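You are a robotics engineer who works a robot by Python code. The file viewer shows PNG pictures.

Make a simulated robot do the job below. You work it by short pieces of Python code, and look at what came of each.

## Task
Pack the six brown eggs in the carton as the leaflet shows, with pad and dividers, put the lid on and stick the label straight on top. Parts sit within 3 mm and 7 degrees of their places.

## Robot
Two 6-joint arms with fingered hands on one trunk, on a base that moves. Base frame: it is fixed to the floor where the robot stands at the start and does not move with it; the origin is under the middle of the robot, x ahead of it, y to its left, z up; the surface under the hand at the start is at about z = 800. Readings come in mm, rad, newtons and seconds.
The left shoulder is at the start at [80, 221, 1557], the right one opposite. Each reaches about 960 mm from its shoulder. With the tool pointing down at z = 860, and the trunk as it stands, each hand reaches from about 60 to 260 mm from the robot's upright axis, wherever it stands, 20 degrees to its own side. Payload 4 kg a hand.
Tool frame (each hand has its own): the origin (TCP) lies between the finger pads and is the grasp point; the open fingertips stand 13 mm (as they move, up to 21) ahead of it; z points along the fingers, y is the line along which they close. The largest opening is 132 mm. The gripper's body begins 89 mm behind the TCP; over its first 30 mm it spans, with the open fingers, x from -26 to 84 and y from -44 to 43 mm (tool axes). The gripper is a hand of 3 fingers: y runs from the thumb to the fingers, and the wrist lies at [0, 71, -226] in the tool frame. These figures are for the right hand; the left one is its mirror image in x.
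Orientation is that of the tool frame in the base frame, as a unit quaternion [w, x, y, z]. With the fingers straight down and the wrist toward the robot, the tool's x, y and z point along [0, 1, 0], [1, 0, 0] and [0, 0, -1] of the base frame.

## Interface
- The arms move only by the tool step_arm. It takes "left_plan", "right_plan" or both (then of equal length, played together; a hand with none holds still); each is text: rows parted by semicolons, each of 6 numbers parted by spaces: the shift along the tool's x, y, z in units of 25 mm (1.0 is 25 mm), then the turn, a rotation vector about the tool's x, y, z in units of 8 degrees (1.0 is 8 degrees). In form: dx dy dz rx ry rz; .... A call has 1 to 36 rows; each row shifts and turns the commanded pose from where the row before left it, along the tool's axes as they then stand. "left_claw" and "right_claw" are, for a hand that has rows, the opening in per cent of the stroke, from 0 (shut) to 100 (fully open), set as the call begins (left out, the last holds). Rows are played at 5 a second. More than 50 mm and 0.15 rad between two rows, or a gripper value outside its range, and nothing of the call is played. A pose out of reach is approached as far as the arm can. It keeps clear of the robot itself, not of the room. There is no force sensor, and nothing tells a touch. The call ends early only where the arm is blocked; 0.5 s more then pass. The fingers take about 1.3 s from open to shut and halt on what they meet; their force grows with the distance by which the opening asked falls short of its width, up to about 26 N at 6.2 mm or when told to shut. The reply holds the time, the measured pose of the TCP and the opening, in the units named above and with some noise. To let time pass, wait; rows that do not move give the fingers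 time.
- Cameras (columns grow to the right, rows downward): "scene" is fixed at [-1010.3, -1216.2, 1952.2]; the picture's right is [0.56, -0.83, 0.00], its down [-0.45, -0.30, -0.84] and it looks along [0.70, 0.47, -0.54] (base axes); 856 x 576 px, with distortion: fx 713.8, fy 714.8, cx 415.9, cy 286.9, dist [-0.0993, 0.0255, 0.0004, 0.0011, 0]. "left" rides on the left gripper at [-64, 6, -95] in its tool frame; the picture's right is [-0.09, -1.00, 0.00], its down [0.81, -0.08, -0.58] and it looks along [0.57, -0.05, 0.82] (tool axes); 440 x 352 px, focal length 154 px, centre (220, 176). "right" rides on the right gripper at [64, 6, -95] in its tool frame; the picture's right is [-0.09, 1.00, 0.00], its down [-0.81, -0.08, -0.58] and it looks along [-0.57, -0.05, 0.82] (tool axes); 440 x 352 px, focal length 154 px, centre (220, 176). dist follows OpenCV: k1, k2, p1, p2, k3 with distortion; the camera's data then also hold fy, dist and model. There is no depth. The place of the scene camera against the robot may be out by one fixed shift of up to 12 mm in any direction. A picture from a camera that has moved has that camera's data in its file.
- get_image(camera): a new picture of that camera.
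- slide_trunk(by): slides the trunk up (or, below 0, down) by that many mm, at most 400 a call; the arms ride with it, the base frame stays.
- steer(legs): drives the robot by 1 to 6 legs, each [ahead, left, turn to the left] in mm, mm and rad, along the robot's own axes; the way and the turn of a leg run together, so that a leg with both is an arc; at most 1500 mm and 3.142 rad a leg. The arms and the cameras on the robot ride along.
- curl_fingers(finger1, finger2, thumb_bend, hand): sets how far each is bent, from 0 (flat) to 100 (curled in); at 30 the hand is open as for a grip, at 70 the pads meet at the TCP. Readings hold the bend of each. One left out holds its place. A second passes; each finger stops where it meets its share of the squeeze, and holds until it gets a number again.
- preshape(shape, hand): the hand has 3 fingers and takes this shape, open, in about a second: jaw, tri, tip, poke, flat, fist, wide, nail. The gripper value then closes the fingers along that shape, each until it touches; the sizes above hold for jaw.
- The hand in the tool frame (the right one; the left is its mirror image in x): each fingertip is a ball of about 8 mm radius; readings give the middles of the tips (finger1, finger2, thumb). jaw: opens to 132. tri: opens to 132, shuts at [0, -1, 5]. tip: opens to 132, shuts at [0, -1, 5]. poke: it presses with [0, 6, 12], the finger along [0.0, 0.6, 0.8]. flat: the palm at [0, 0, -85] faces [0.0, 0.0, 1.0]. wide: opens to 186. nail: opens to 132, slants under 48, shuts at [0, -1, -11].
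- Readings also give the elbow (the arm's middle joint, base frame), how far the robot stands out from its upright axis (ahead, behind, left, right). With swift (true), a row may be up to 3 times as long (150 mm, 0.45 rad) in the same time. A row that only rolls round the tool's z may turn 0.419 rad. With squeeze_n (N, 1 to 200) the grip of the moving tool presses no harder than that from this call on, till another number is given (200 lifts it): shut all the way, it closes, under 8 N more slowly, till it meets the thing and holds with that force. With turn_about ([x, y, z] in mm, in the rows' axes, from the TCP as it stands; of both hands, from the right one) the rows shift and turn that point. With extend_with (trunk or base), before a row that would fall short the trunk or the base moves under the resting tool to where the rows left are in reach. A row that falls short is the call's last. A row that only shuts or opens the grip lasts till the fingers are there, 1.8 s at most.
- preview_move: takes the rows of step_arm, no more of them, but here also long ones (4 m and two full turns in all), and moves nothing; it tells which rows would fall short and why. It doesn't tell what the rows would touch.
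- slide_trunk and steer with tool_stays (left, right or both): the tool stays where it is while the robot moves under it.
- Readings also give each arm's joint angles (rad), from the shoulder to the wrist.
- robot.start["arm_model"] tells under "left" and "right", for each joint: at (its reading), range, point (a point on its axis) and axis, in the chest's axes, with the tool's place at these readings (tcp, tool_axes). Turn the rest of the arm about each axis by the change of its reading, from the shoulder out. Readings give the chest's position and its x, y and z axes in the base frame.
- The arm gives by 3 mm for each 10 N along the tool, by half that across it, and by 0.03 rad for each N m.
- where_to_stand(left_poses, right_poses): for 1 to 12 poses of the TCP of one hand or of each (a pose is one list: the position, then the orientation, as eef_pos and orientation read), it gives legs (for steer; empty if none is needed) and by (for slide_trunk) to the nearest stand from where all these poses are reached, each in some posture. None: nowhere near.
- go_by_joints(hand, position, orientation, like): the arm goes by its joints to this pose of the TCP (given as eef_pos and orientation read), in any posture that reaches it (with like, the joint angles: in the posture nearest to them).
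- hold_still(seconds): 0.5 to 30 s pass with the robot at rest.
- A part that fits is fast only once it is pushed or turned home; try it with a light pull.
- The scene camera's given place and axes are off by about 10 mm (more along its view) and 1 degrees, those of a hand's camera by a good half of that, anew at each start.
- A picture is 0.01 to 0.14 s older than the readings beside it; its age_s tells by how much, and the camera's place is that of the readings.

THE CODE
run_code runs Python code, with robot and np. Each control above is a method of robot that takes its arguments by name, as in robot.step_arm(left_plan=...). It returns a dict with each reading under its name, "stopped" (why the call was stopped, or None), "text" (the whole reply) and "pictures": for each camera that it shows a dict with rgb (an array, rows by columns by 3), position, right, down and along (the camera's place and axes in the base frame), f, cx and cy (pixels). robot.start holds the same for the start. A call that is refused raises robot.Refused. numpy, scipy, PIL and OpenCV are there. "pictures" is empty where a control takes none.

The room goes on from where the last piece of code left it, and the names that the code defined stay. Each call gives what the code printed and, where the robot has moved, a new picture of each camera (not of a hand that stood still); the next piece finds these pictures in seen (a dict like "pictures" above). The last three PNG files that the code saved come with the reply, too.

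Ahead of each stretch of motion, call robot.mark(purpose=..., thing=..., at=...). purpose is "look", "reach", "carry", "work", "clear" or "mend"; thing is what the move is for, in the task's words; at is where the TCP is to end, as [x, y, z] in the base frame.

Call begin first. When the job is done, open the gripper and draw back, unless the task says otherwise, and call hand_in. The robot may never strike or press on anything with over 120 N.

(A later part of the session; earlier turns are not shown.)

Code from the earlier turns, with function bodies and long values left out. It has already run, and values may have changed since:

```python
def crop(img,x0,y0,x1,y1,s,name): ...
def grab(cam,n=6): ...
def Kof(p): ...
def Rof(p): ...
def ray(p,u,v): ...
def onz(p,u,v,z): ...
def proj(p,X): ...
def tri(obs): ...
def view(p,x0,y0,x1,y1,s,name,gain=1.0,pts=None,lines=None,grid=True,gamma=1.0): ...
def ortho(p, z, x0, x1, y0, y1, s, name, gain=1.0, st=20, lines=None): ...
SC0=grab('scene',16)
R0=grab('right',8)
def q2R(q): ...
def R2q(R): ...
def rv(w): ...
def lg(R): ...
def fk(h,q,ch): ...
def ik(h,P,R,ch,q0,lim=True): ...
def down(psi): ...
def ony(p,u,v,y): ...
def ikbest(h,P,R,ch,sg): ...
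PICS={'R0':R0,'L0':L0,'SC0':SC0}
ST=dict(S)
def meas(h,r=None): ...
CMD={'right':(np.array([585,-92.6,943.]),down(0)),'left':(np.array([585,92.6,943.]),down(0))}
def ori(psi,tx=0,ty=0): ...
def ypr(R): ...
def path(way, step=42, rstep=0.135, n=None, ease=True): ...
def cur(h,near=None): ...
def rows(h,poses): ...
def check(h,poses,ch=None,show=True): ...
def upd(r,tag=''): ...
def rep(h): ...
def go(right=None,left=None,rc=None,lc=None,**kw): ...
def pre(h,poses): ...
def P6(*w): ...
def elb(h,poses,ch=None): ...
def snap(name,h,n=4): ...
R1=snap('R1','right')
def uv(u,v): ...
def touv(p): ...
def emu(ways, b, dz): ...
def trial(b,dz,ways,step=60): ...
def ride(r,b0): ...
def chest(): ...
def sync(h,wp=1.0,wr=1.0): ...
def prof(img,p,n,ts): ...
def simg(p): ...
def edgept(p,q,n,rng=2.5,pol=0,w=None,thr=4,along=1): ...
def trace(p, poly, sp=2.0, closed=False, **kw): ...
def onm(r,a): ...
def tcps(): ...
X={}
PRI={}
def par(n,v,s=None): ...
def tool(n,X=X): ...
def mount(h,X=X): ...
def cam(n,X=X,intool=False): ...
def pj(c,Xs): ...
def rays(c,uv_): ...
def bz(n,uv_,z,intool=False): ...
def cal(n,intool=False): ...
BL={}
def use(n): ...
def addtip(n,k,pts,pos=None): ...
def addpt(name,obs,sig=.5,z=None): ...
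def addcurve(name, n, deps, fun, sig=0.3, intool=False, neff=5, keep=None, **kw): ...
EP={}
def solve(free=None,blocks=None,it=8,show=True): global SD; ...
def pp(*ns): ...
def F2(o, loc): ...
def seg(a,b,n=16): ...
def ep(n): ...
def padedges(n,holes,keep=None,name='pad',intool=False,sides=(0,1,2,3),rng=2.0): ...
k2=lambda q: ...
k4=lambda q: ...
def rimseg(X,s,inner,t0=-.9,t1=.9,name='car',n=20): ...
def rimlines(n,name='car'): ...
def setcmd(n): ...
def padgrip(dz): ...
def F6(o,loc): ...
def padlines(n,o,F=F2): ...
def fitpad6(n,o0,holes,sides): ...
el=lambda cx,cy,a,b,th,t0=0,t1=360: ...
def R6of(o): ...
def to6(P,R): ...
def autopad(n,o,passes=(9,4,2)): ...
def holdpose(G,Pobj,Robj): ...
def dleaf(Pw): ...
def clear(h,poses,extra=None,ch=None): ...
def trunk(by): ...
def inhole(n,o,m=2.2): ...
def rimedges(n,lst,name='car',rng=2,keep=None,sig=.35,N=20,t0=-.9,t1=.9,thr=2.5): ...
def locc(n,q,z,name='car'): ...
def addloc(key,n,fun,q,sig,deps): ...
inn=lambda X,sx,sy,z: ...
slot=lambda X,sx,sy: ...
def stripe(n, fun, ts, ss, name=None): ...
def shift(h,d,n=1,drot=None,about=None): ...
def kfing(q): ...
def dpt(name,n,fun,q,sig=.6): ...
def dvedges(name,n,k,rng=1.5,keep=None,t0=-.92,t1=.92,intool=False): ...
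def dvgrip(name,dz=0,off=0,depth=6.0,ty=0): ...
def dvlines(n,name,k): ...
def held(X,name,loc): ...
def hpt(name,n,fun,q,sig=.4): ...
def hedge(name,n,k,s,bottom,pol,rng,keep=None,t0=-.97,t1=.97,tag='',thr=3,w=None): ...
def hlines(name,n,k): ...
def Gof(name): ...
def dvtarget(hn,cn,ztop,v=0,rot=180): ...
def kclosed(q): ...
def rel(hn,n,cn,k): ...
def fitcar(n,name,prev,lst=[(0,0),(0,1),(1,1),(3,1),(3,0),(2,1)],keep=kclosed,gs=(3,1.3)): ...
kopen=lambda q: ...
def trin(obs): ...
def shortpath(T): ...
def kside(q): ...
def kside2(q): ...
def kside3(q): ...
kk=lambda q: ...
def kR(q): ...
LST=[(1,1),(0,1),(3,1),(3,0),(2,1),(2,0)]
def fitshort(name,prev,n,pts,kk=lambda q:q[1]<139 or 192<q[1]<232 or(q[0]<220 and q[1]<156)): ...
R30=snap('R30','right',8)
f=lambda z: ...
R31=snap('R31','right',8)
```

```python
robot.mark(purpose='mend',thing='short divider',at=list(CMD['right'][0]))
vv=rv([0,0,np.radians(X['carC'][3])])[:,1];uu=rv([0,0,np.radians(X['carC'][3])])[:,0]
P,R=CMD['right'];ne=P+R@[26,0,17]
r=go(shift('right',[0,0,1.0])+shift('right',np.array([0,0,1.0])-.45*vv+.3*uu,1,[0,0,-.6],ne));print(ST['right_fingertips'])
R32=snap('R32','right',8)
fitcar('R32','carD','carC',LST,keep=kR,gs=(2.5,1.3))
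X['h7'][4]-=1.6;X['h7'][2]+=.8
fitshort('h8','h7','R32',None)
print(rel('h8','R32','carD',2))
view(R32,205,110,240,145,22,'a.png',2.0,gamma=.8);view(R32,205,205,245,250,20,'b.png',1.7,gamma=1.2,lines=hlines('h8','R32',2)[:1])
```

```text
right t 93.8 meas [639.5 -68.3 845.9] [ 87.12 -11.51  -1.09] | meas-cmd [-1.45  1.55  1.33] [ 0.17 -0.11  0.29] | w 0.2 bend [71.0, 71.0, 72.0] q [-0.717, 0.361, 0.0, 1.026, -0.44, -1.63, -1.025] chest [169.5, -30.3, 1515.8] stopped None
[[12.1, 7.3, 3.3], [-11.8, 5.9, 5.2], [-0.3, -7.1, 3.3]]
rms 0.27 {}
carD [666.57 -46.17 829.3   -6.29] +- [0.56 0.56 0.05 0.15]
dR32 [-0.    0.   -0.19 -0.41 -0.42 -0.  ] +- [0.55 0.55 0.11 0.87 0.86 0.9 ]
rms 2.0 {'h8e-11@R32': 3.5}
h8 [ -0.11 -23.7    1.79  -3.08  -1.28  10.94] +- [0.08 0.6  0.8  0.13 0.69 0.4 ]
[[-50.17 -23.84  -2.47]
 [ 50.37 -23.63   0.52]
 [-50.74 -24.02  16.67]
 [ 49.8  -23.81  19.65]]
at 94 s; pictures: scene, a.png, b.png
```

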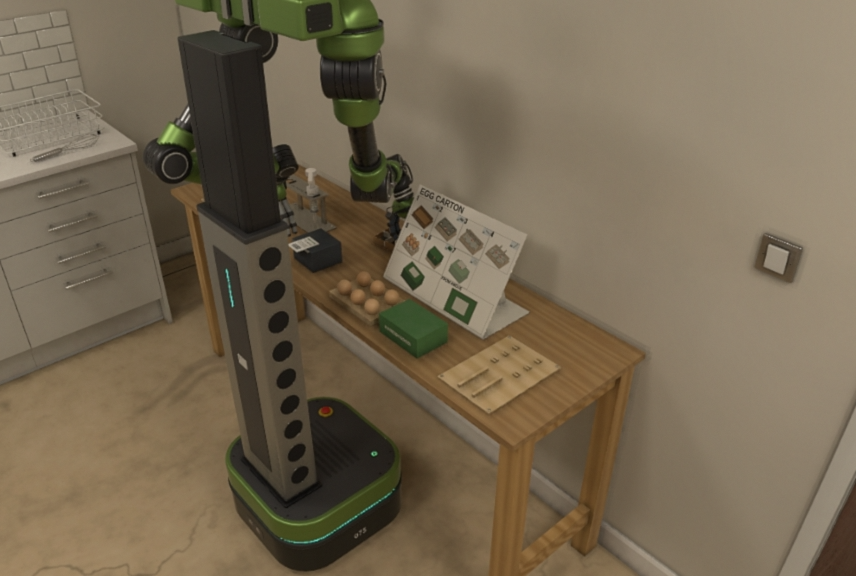

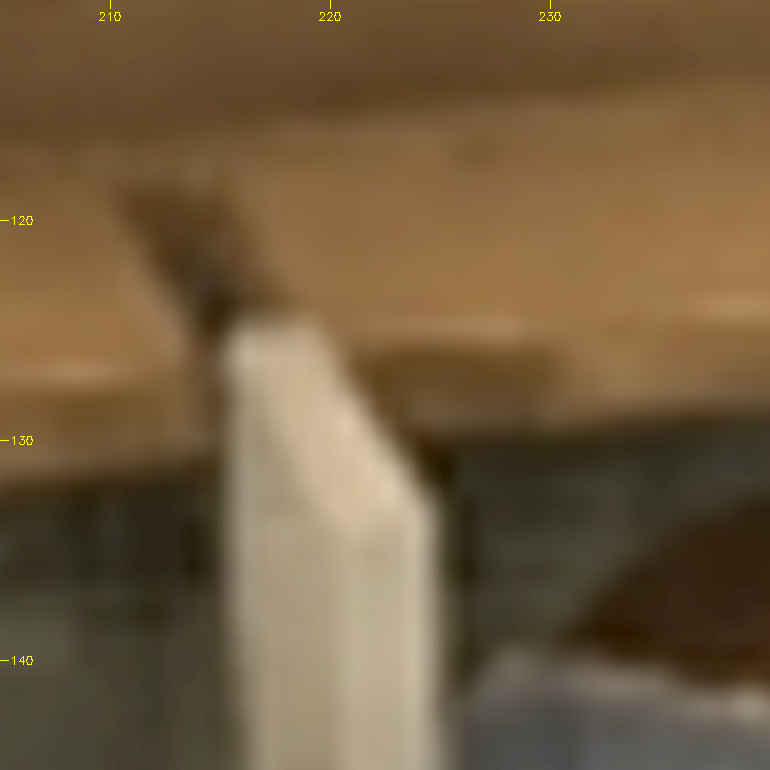

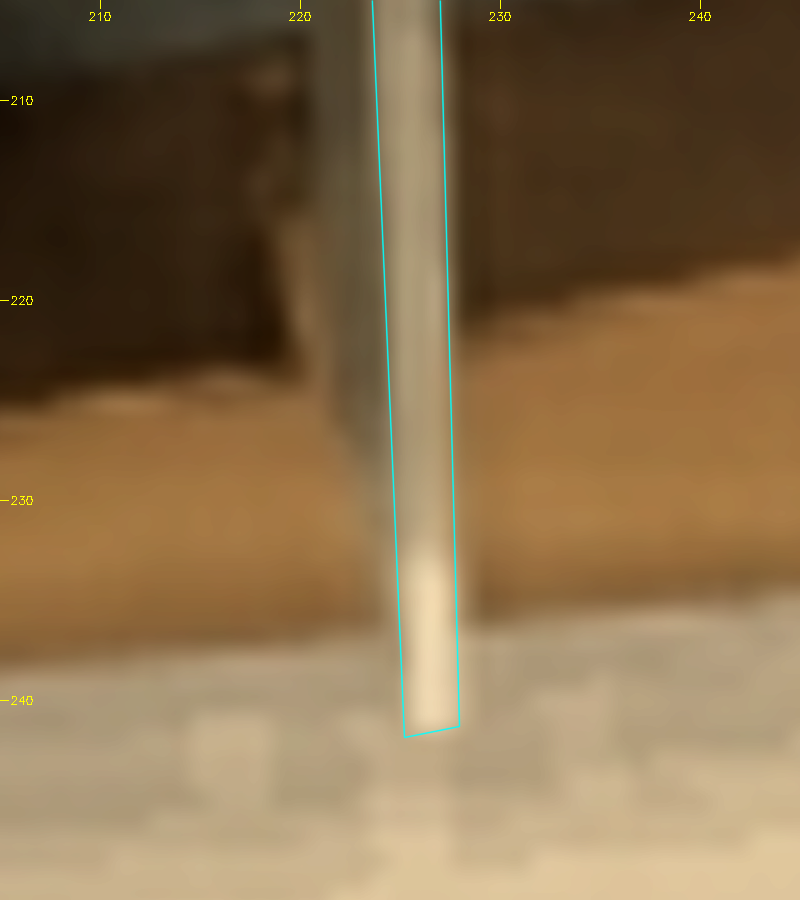

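```python
P,R=CMD['right'];ne=P+R@[26,0,17]
up=-1.4*vv
r=go(shift('right',[0,0,.7],1,up,ne)+shift('right',[0,0,.7],1,up,ne)+shift('right',[0,0,.7],1,up+[0,0,-.75],ne));print(ST['right_fingertips'])
R33=snap('R33','right',8)
fitcar('R33','carE','carD',LST,keep=kR,gs=(2.5,1.3))
view(R33,205,110,240,145,22,'a.png',2.0,gamma=.8);view(R33,205,185,245,250,16,'b.png',1.7,gamma=1.0)
```

```text
right t 94.8 meas [639.7 -68.4 847.6] [ 86.67 -11.22  -2.44] | meas-cmd [-0.76  1.74  1.7 ] [-0.06 -0.02  0.32] | w 0.1 bend [71.0, 71.0, 72.0] q [-0.724, 0.344, 0.0, 1.059, -0.447, -1.634, -1.002] chest [169.6, -30.4, 1515.9] stopped None
[[12.1, 7.3, 3.3], [-11.8, 5.9, 5.2], [-0.3, -7.1, 3.3]]
rms 0.23 {}
carE [666.57 -45.91 829.3   -6.1 ] +- [0.56 0.56 0.05 0.15]
dR33 [-0.   -0.    0.01  0.03 -0.02  0.  ] +- [0.55 0.55 0.11 0.87 0.86 0.9 ]
at 95 s; pictures: scene, a.png, b.png
```

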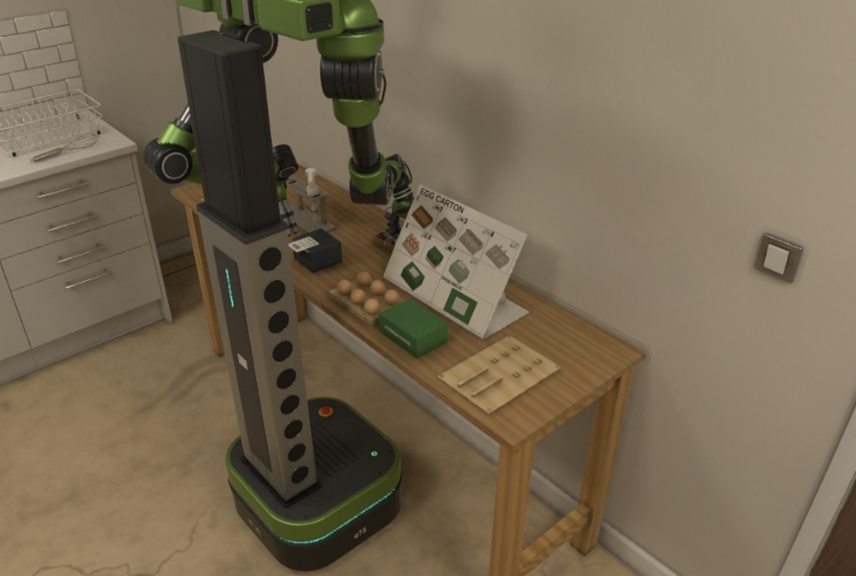

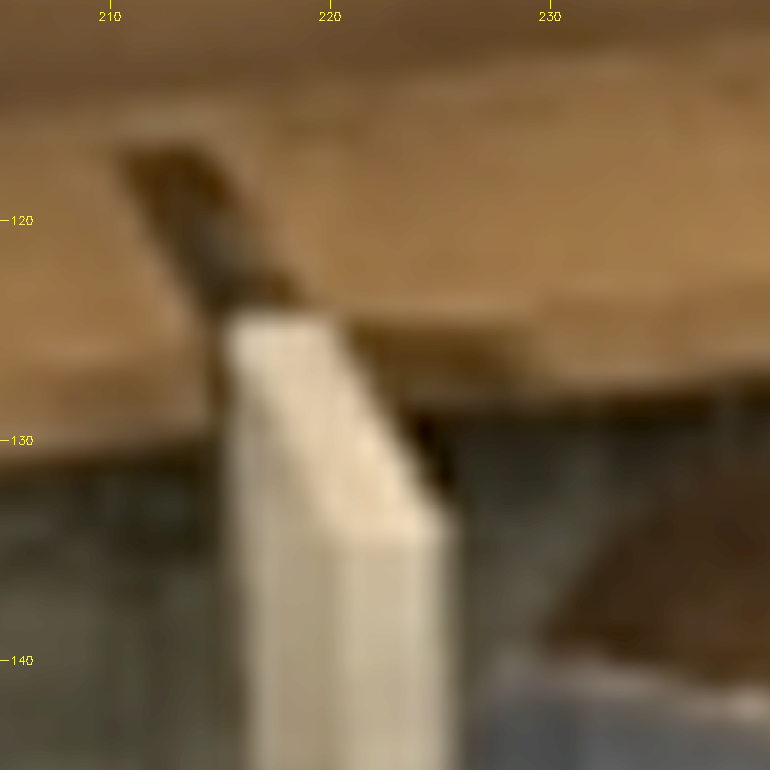

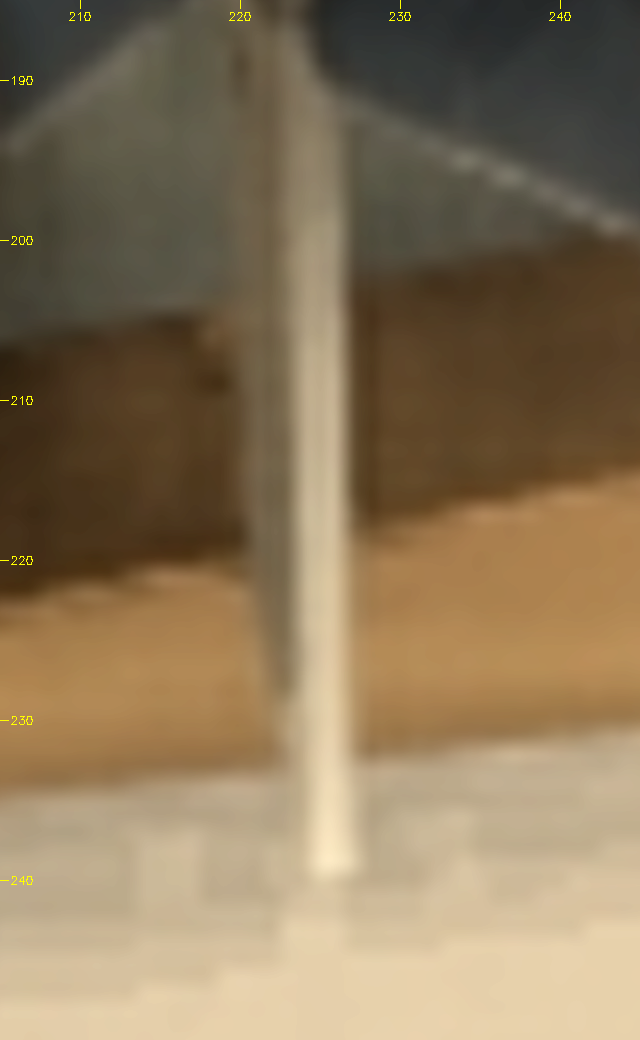

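```python
fitshort('h9','h6','R33',[(225.4,134),(218,124.4),(225.9,239.8)])
print(rel('h9','R33','carE',2))
view(R33,195,105,250,250,8,'b.png',2.0,gamma=.8,lines=hlines('h9','R33',2),pts=ep('R33'))
```

```text
rms 0.48 {}
h9 [ -0.47 -23.74   1.13  -3.46   0.15  10.05] +- [0.07 0.27 0.55 0.09 0.43 0.33]
[[-50.53 -23.62  -0.21]
 [ 49.99 -25.5    2.54]
 [-51.06 -24.05  18.92]
 [ 49.46 -25.94  21.67]]
at 95 s; pictures: b.png
```

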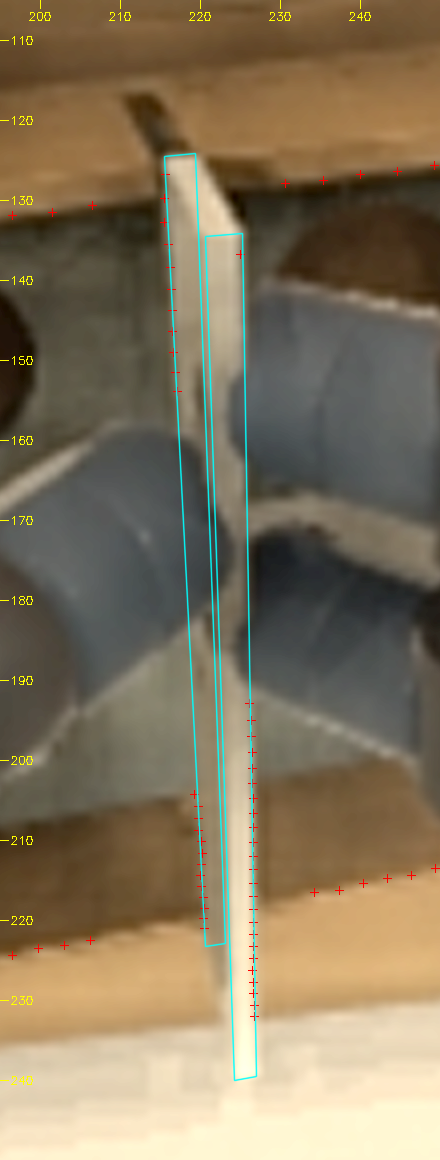

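```python
P,R=CMD['right'];pv=P+R@[0,0,17]
r=go(shift('right',[0,0,0],1,[0,0,.95],pv)+shift('right',[0,0,-1.4],1,[0,0,.95],pv));print(ST['right_fingertips'])
R34=snap('R34','right',8)
fitcar('R34','carF','carE',LST,keep=kR,gs=(2.5,1.3))
fitshort('h10','h9','R34',None)
print(rel('h10','R34','carF',2))
view(R34,195,105,250,250,8,'b.png',2.0,gamma=.8,lines=hlines('h10','R34',2)[:1])
```

```text
right t 95.6 meas [638.8 -69.  845.4] [ 87.11 -11.19  -2.25] | meas-cmd [-1.72  1.15  0.9 ] [-0.07  0.17 -0.14] | w 0.1 bend [71.0, 71.0, 72.0] q [-0.724, 0.346, 0.0, 1.051, -0.45, -1.627, -1.009] chest [169.5, -30.3, 1515.8] stopped None
[[12.1, 7.3, 3.3], [-11.8, 5.9, 5.2], [-0.3, -7.1, 3.3]]
rms 0.23 {}
carF [666.17 -45.81 829.3   -6.13] +- [0.56 0.56 0.05 0.15]
dR34 [-0.    0.    0.27 -0.08 -0.18  0.  ] +- [0.55 0.55 0.11 0.87 0.86 0.9 ]
rms 0.5 {}
h10 [ -0.48 -23.74   1.13  -3.47   0.17  10.08] +- [0.08 0.6  0.8  0.11 0.69 0.37]
[[-50.79 -23.86  -1.68]
 [ 49.75 -24.75   0.74]
 [-51.26 -24.26  17.45]
 [ 49.29 -25.16  19.87]]
at 96 s; pictures: scene, b.png
```

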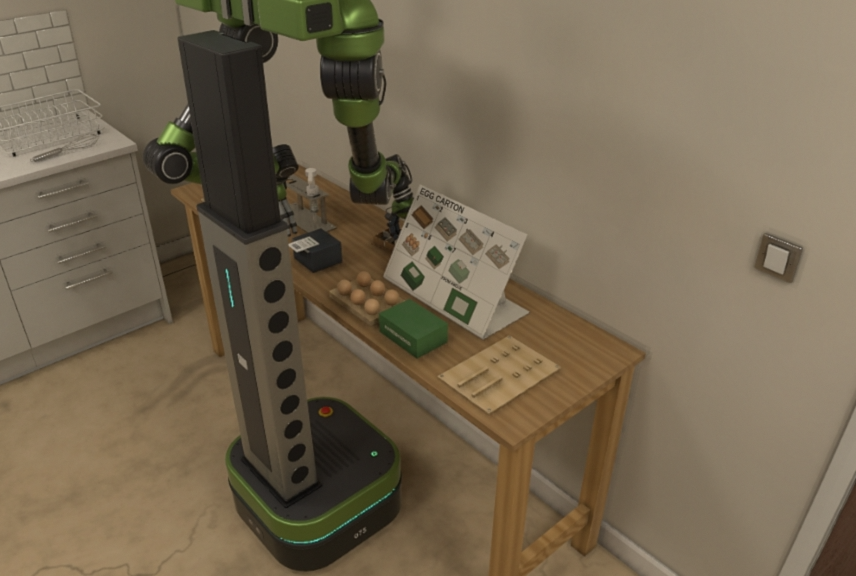

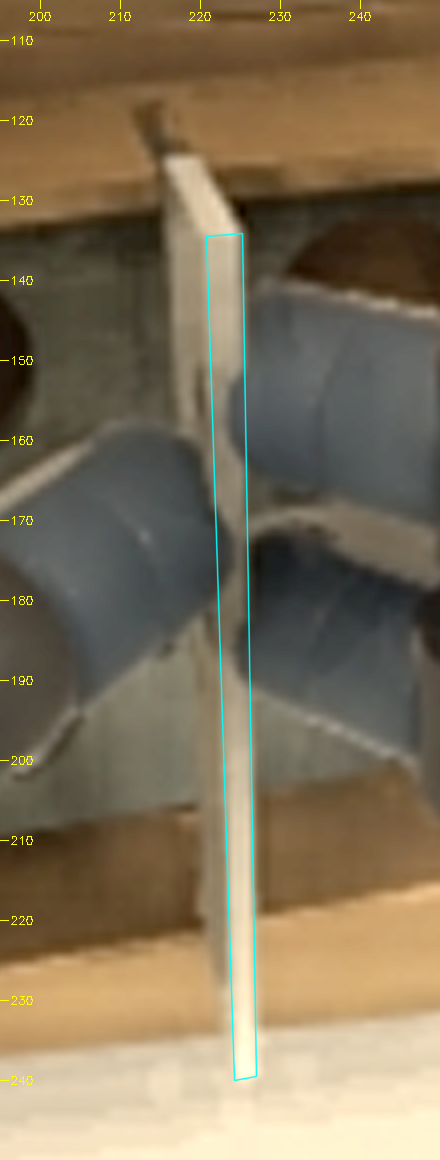

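```python
P,R=CMD['right'];pv=P+R@[20,0,17]
r=go(shift('right',[0,0,0],1,[0,0,.32],pv)+shift('right',[0,0,-1.5],1,[0,0,.32],pv)+shift('right',[0,0,-3.5],1,[0,0,.32],pv));print(ST['right_fingertips'])
R35=snap('R35','right',8)
fitcar('R35','carG','carF',LST,keep=kR,gs=(2.5,1.3))
fitshort('h11','h10','R35',None)
print(rel('h11','R35','carG',2))
view(R35,195,105,250,250,8,'b.png',2.0,gamma=.8,lines=hlines('h10','R35',2)[:1])
```

```text
right t 96.5 meas [638.3 -69.5 842.1] [ 87.69 -11.18  -2.31] | meas-cmd [-2.24  0.55  1.1 ] [-0.09  0.11  0.11] | w 0.1 bend [71.0, 71.0, 72.0] q [-0.723, 0.349, 0.0, 1.035, -0.452, -1.613, -1.012] chest [169.5, -30.3, 1515.9] stopped None
[[12.1, 7.3, 3.3], [-11.4, 4.6, 5.5], [-0.3, -7.1, 3.3]]
rms 0.29 {}
carG [665.34 -46.14 829.29  -6.02] +- [0.56 0.56 0.05 0.14]
dR35 [-0.    0.    0.41 -0.11 -0.25  0.  ] +- [0.55 0.55 0.11 0.87 0.86 0.9 ]
rms 0.5 {}
h11 [ -0.53 -23.74   1.12  -3.48   0.18   9.55] +- [0.08 0.6  0.8  0.11 0.69 0.36]
[[-50.42 -24.48  -5.15]
 [ 50.13 -24.65  -2.78]
 [-50.87 -25.07  13.98]
 [ 49.68 -25.25  16.34]]
at 96 s; pictures: scene, right, b.png
```

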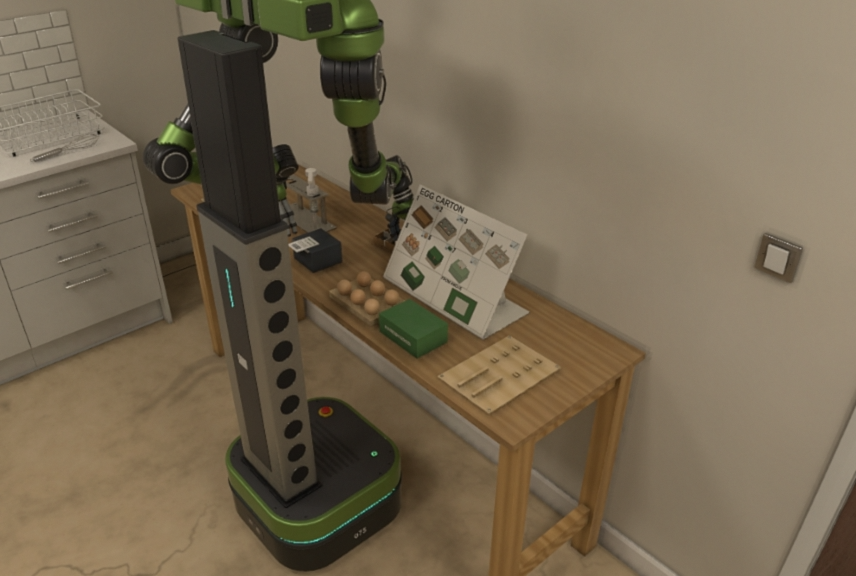

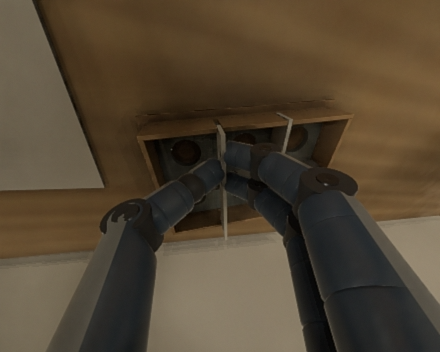

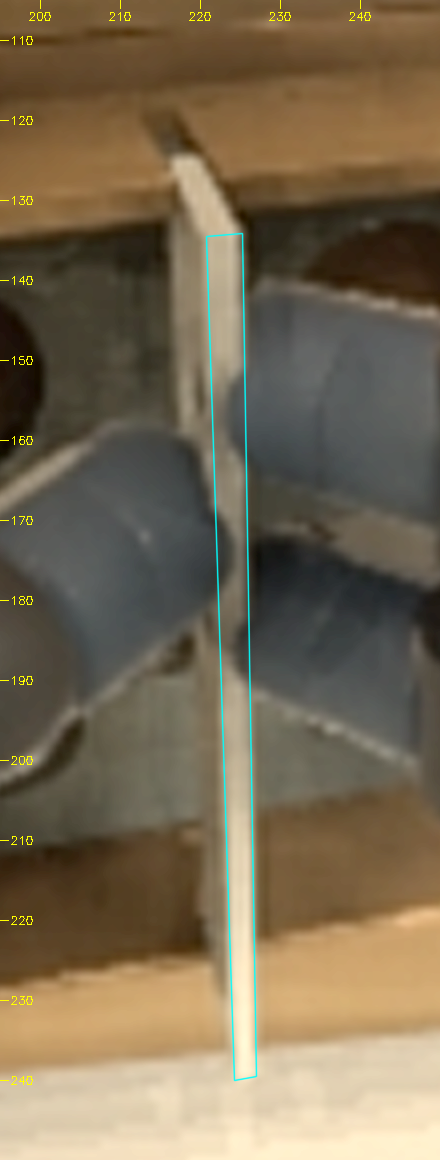

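```python
robot.mark(purpose='work',thing='short divider',at=list(CMD['right'][0]-[0,0,15]))
setcmd('R35')
P,R=CMD['right'];pv=P+R@held(X,'h11',[0,0,-19.15])[0]
r=go(shift('right',[0,0,-4.8]+.25*vv,3,1.35*vv-1.2*uu,pv));print(ST['right_fingertips'])
R36=snap('R36','right',8)
def kR2(q):
    x,y=q
    if 207<x<230+(y-130)*.03: return False
    if 278<x<300: return False
    if y<139 or (y<155 and x<205): return True
    if x<175 and y<183: return True
    if x>305 and y<156: return True
    return 180<x<250 and y>208+(200-x)*.6 and y>205 and y<260
fitcar('R36','carH','carG',LST,keep=kR2,gs=(2.5,1.3))
fitshort('h12','h11','R36',None,lambda q:192<q[1]<222 or(q[0]<220 and 138<q[1]<156) or(q[0]>222 and q[1]<139))
print(rel('h12','R36','carH',2))
view(R36,195,105,250,250,8,'b.png',2.0,gamma=.8,lines=hlines('h11','R36',2)[:1])
```

```text
right t 97.4 meas [639.8 -67.5 837.8] [ 87.44 -10.23  -0.92] | meas-cmd [ 0.84  1.16 -0.53] [ 0.13 -0.12 -0.02] | w 0.1 bend [71.0, 71.0, 72.0] q [-0.726, 0.384, 0.0, 0.972, -0.454, -1.613, -1.009] chest [169.6, -30.3, 1515.9] stopped None
[[12.1, 7.3, 3.3], [-12.9, 4.7, 3.5], [-0.3, -7.1, 3.3]]
rms 0.27 {}
carH [665.89 -45.15 829.29  -6.04] +- [0.56 0.56 0.05 0.14]
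dR36 [-0.   -0.    0.84 -0.03 -0.23  0.  ] +- [0.55 0.55 0.11 0.86 0.85 0.9 ]
rms 0.65 {}
h12 [ -0.57 -23.74   1.12  -3.36   0.09   9.51] +- [0.08 0.6  0.8  0.12 0.69 0.35]
[[-50.12 -23.75  -8.35]
 [ 50.46 -23.71  -8.  ]
 [-50.18 -23.99  10.79]
 [ 50.39 -23.95  11.14]]
at 97 s; pictures: scene, right, b.png
```

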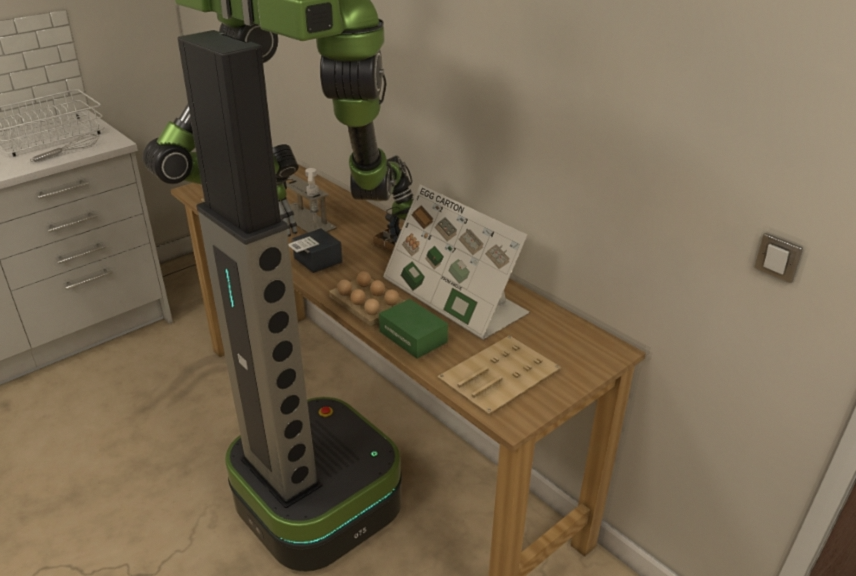

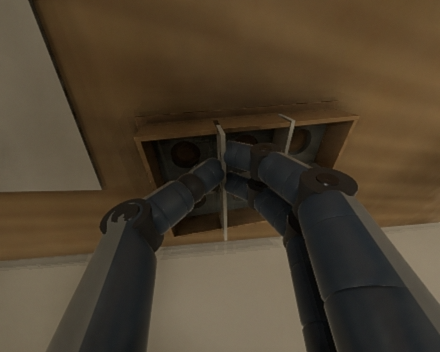

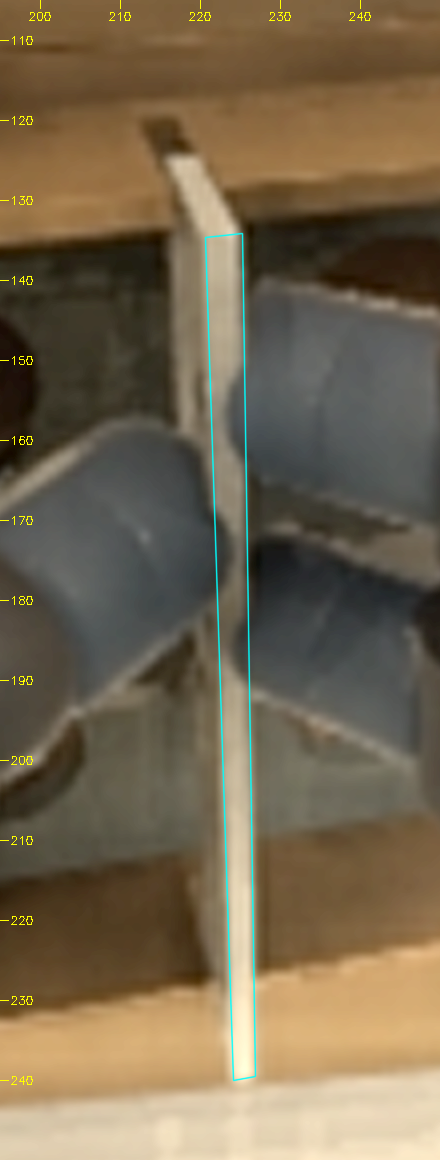

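```python
r=go(shift('right',-.3*uu-.3*vv+[0,0,-12.6],4));print(ST['right_fingertips'])
R37=snap('R37','right',8)
fitcar('R37','carI','carH',LST,keep=kR2,gs=(3,1.3))
print(rel('h12','R37','carI',2))
view(R37,110,95,390,265,4.8,'b.png',2.0,gamma=.8,lines=hlines('h12','R37',2)[:1])
```

```text
right t 98.6 meas [640.3 -67.2 826. ] [ 87.44 -10.23  -0.92] | meas-cmd [1.67 1.73 0.27] [ 0.13 -0.12 -0.02] | w 0.2 bend [71.0, 71.0, 72.0] q [-0.726, 0.398, 0.0, 0.913, -0.454, -1.576, -0.99] chest [169.2, -30.4, 1515.9] stopped None
[[12.1, 7.3, 3.3], [-12.9, 4.7, 3.5], [-0.3, -7.1, 3.3]]
rms 0.41 {}
carI [666.32 -45.69 829.29  -5.99] +- [0.56 0.56 0.05 0.14]
dR37 [-0.   -0.    0.71  0.16  0.03  0.  ] +- [0.55 0.55 0.1  0.86 0.84 0.9 ]
[[-50.41 -23.71 -19.46]
 [ 50.16 -23.69 -19.12]
 [-50.48 -23.94  -0.32]
 [ 50.1  -23.93   0.02]]
at 99 s; pictures: scene, right, b.png
```

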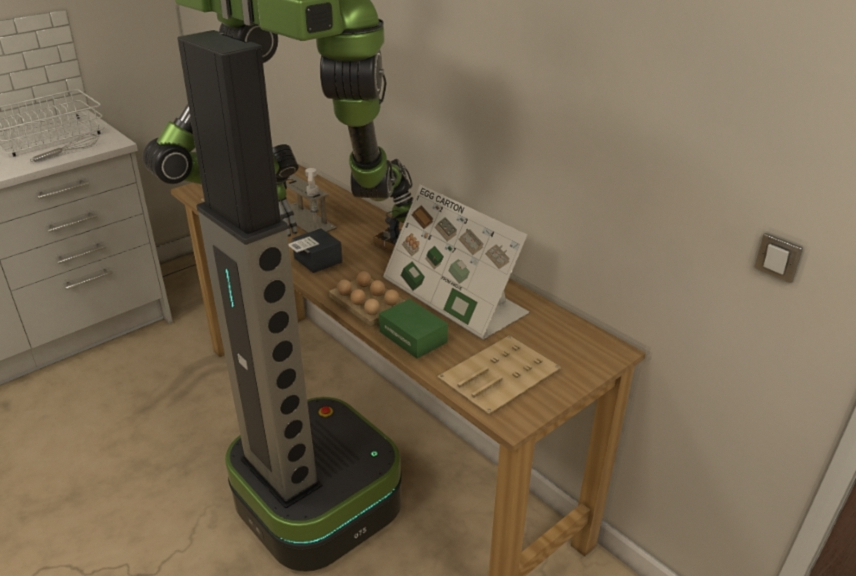

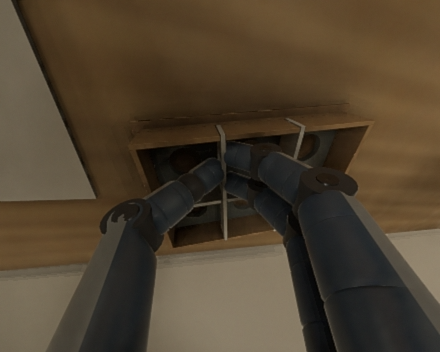

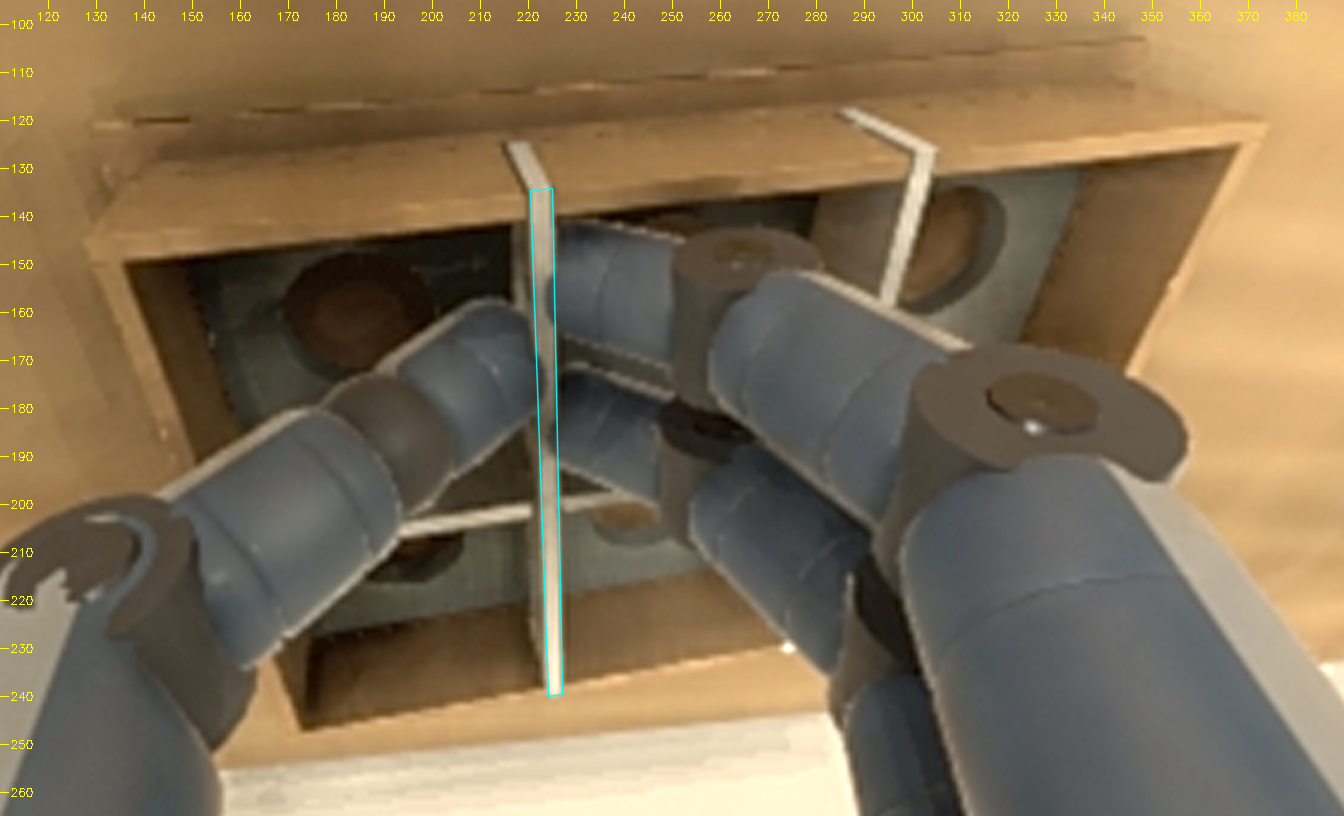

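```python
from scipy.spatial import ConvexHull
tt=np.linspace(-np.pi/2,np.pi/2,41);aa=np.linspace(0,2*np.pi,72,endpoint=False)
def eggsurf(c,d):
    t=np.sin(tt);r=d[0]*np.cos(tt)*(1-d[2]*t);z=d[1]*t
    S_=np.stack([r[:,None]*np.cos(aa),r[:,None]*np.sin(aa),z[:,None]+0*aa],-1).reshape(-1,3)
    if len(c)>3: S_=S_@rv([np.radians(c[3]),np.radians(c[4]),0]).T
    return S_+c[:3]
def eggsil(name,n,keep=None,rng=2.5,thr=3,sig=.4,N=48,dn='eggd'):
    us=use(n);p=PICS[n];q=pj(cam(n),eggsurf(X[name],X[dn]));an=np.linspace(0,2*np.pi,N,endpoint=False);nn=np.c_[np.cos(an),np.sin(an)]
    I=(q@nn.T).argmax(0);E=[];J=[];H,W=p['rgb'].shape[:2]
    for k,i in enumerate(I):
        if not(2<q[i,0]<W-3 and 2<q[i,1]<H-3) or (keep and not keep(q[i])): continue
        e=edgept(p,q[i],nn[k],rng=rng,thr=thr,along=0)
        if e is not None: E.append(e);J.append(k)
    key=name+'sil@'+n
    if len(E)<3: BL.pop(key,None);EP.pop(key,None);return
    E=np.array(E);Nn=nn[J];II=I[J];EP[key]=E;w=min(1,(8/len(E))**.5)/sig
    BL[key]=(us+[name,dn],lambda X:((pj(cam(n,X),eggsurf(X[name],X[dn])[II])-E)*Nn).sum(1)*w)
def egglines(n,names,dn='eggd'):
    L=[]
    for m in names:
        q=pj(cam(n),eggsurf(X[m],X[dn]));h=ConvexHull(q).vertices;L.append(q[np.r_[h,h[:1]]])
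    return L
sc={'eN0':(344,286.7),'eN1':(357.3,296.7),'eN2':(371.8,306.3),'eF0':(363.7,278.5),'eF1':(377.3,287.5),'eF2':(391.5,296.7)}
for k,q in sc.items(): print(k,bz('SC0',q,836)[0],touv(bz('SC0',q,836)[0]))
print(trin([('R1',141.5,140.3),('R0',77,152.5),('SC0',*sc['eF0']),('L3',61,157)]),trin([('R1',62.5,142.3),('SC0',*sc['eN0']),('L3',26,115)]))
par('eggd',[21,27,.08],[3,4,.08])
for k,q in sc.items(): par(k,bz('SC0',q,836)[0],10)
view(R1,0,90,190,250,6,'a.png',1.3,lines=egglines('R1',sc));view(SC0,325,260,410,330,13,'b.png',1.5,lines=egglines('SC0',sc));view(R0,0,100,150,240,7,'c.png',1.3,lines=egglines('R0',sc))
```

```text
eN0 [321.46 -88.83 836.  ] [333.45  -6.1 ]
eN1 [ 301.05 -153.28  836.  ] [329.71 -73.59]
eN2 [ 284.93 -216.57  836.  ] [ 329.84 -138.91]
eF0 [ 388.75 -109.56  836.  ] [403.78  -9.44]
eF1 [ 371.28 -172.2   836.  ] [402.44 -74.46]
eF2 [ 354.58 -234.4   836.  ] [ 401.73 -138.86]
(array([ 385.76, -111.24,  837.69]), [[0.2, 0.1], [-0.2, 0.1], [-0.2, 0.1], [0.2, 0.2]]) (array([317.54, -91.54, 838.72]), [[0.4, -0.1], [-0.2, 0.1], [-0.2, 0.2]])
at 99 s; pictures: a.png, b.png, c.png
```

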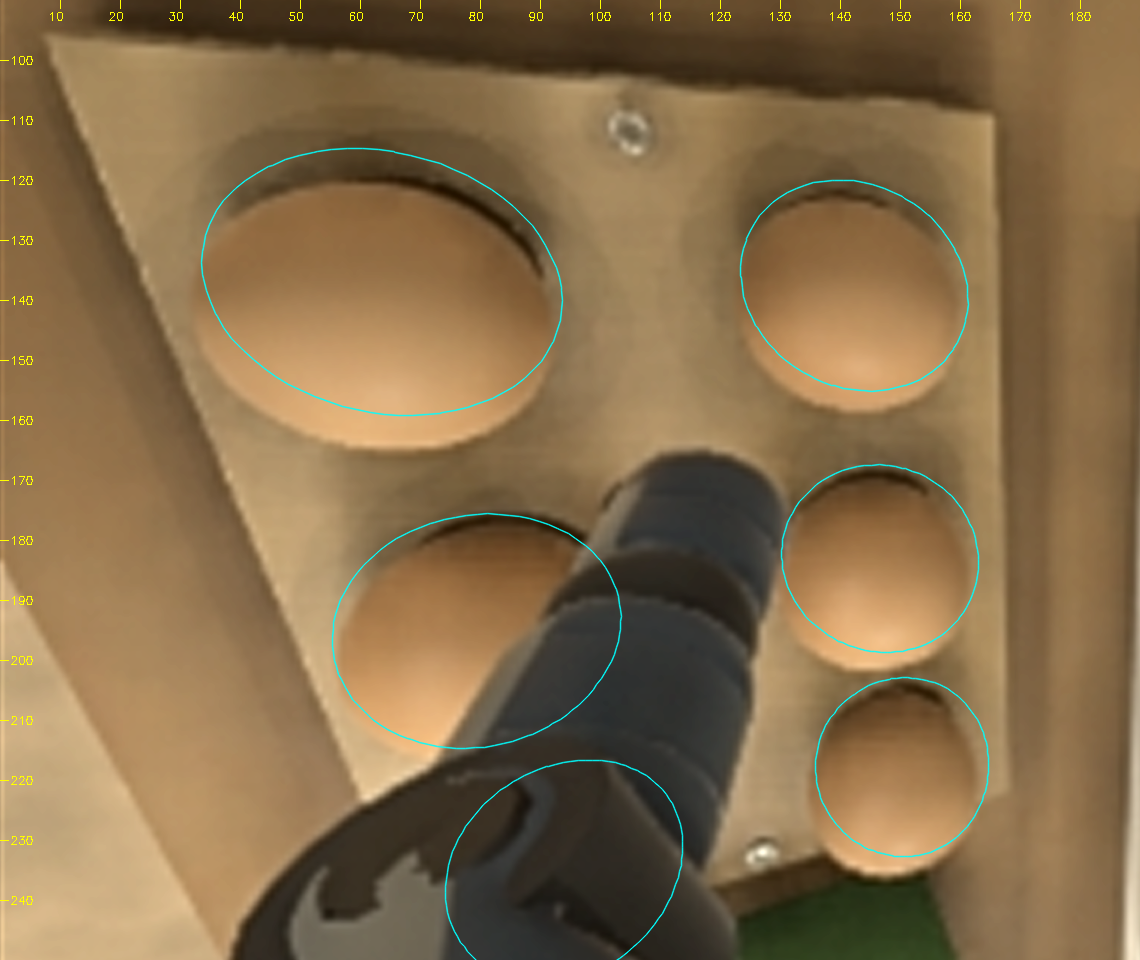

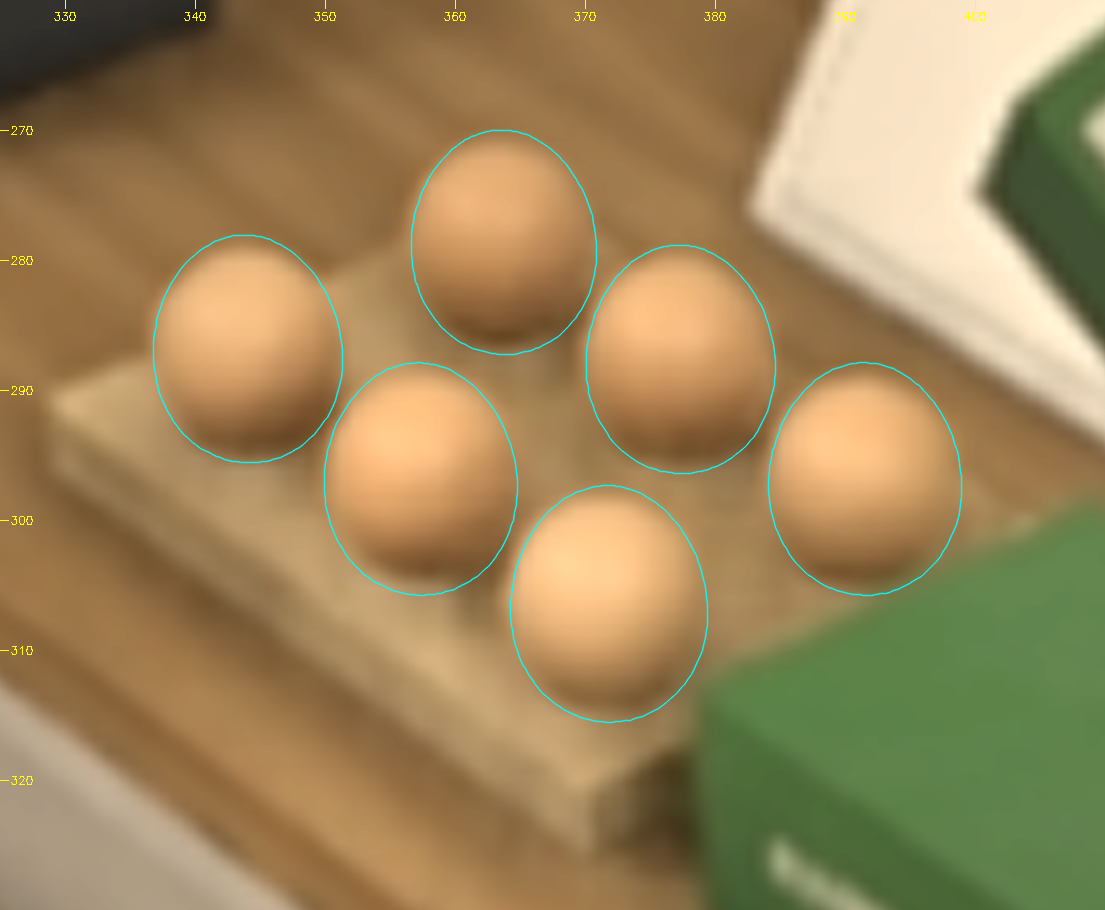

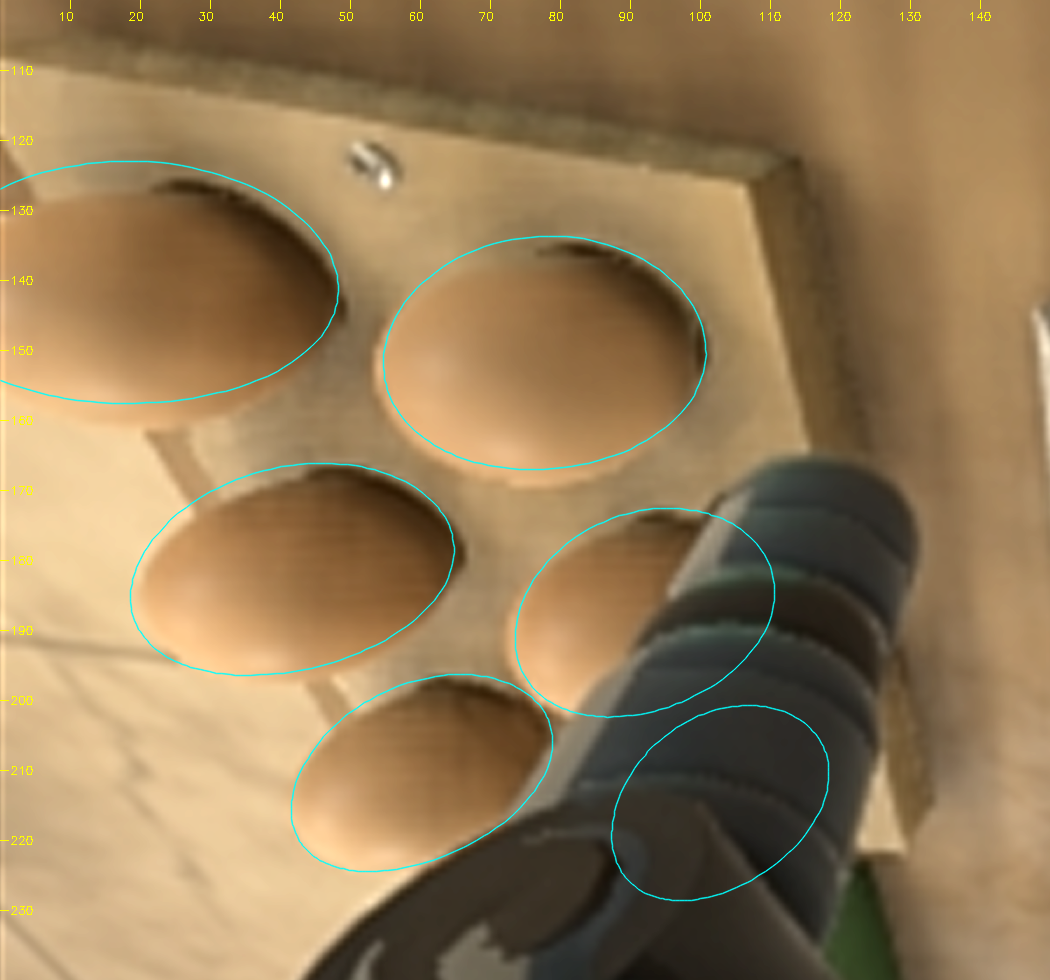

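```python
def eggsil(name,n,keep=None,rng=2.5,thr=3,sig=.4,N=48,dn='eggd',zmin=829):
    us=use(n);p=PICS[n];S3=eggsurf(X[name],X[dn]);q=pj(cam(n),S3);an=np.linspace(0,2*np.pi,N,endpoint=False);nn=np.c_[np.cos(an),np.sin(an)]
    I=(q@nn.T).argmax(0);E=[];J=[];H,W=p['rgb'].shape[:2]
    for k,i in enumerate(I):
        if not(2<q[i,0]<W-3 and 2<q[i,1]<H-3) or (keep and not keep(q[i])) or S3[i,2]<zmin: continue
        e=edgept(p,q[i],nn[k],rng=rng,thr=thr,along=0)
        if e is not None: E.append(e);J.append(k)
    key=name+'sil@'+n
    if len(E)<3: BL.pop(key,None);EP.pop(key,None);return
    E=np.array(E);Nn=nn[J];II=I[J];EP[key]=E;w=min(1,(8/len(E))**.5)/sig
    BL[key]=(us+[name,dn],lambda X:((pj(cam(n,X),eggsurf(X[name],X[dn])[II])-E)*Nn).sum(1)*w)
for k in sc: X[k]+=[-3,-2.5,0];PRI.pop(k)
EG=list(sc)
BL['eggz']=(EG,lambda X:np.array([X[k][2]-X['eN0'][2] for k in EG[1:]])/.2)
kth=lambda q:not(q[1]>160 and q[0]>98-(q[1]-172)*.62 and q[0]<136-(q[1]-175)*.15)
for g in(3,1.8,1.2):
    for k in EG:
        eggsil(k,'SC0',rng=min(g,1.5),sig=.3)
        if k!='eN2': eggsil(k,'R1',kth,g)
        if k!='eF2': eggsil(k,'R0',kth,g)
    for k in('eN0','eF0','eF1'): eggsil(k,'L3',lambda q:q[0]<76,g,sig=.6)
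    for k in('eN0','eF0'): eggsil(k,'L4',None,g,sig=.6)
    solve(EG+['eggd','mscene'])
pp('eggd',*EG);print([touv(X[k]).round(1).tolist() for k in EG])
view(R1,0,90,190,250,6,'a.png',1.3,lines=egglines('R1',sc));view(R0,0,100,150,240,7,'c.png',1.3,lines=egglines('R0',sc))
```

```text
rms 0.93 {'eN1sil@R1': 4.4}
rms 0.84 {'eN1sil@R1': 5.4, 'eF0sil@SC0': 2.7}
rms 0.62 {}
eggd [20.84 25.31 -0.09] +- [0.14 1.27 0.05]
eN0 [318.22 -93.1  835.53] +- [0.15 0.14 1.37]
eN1 [ 300.26 -156.3   835.35] +- [0.2  0.22 1.37]
eN2 [ 283.09 -218.91  835.39] +- [0.5  0.44 1.37]
eF0 [ 385.61 -112.32  835.64] +- [0.16 0.16 1.37]
eF1 [ 367.76 -175.19  835.56] +- [0.19 0.23 1.37]
eF2 [ 350.27 -238.11  835.6 ] +- [0.25 0.41 1.38]
[[331.4, -11.0], [329.7, -76.7], [328.6, -141.6], [401.4, -12.9], [399.8, -78.2], [398.5, -143.5]]
at 99 s; pictures: a.png, c.png
```

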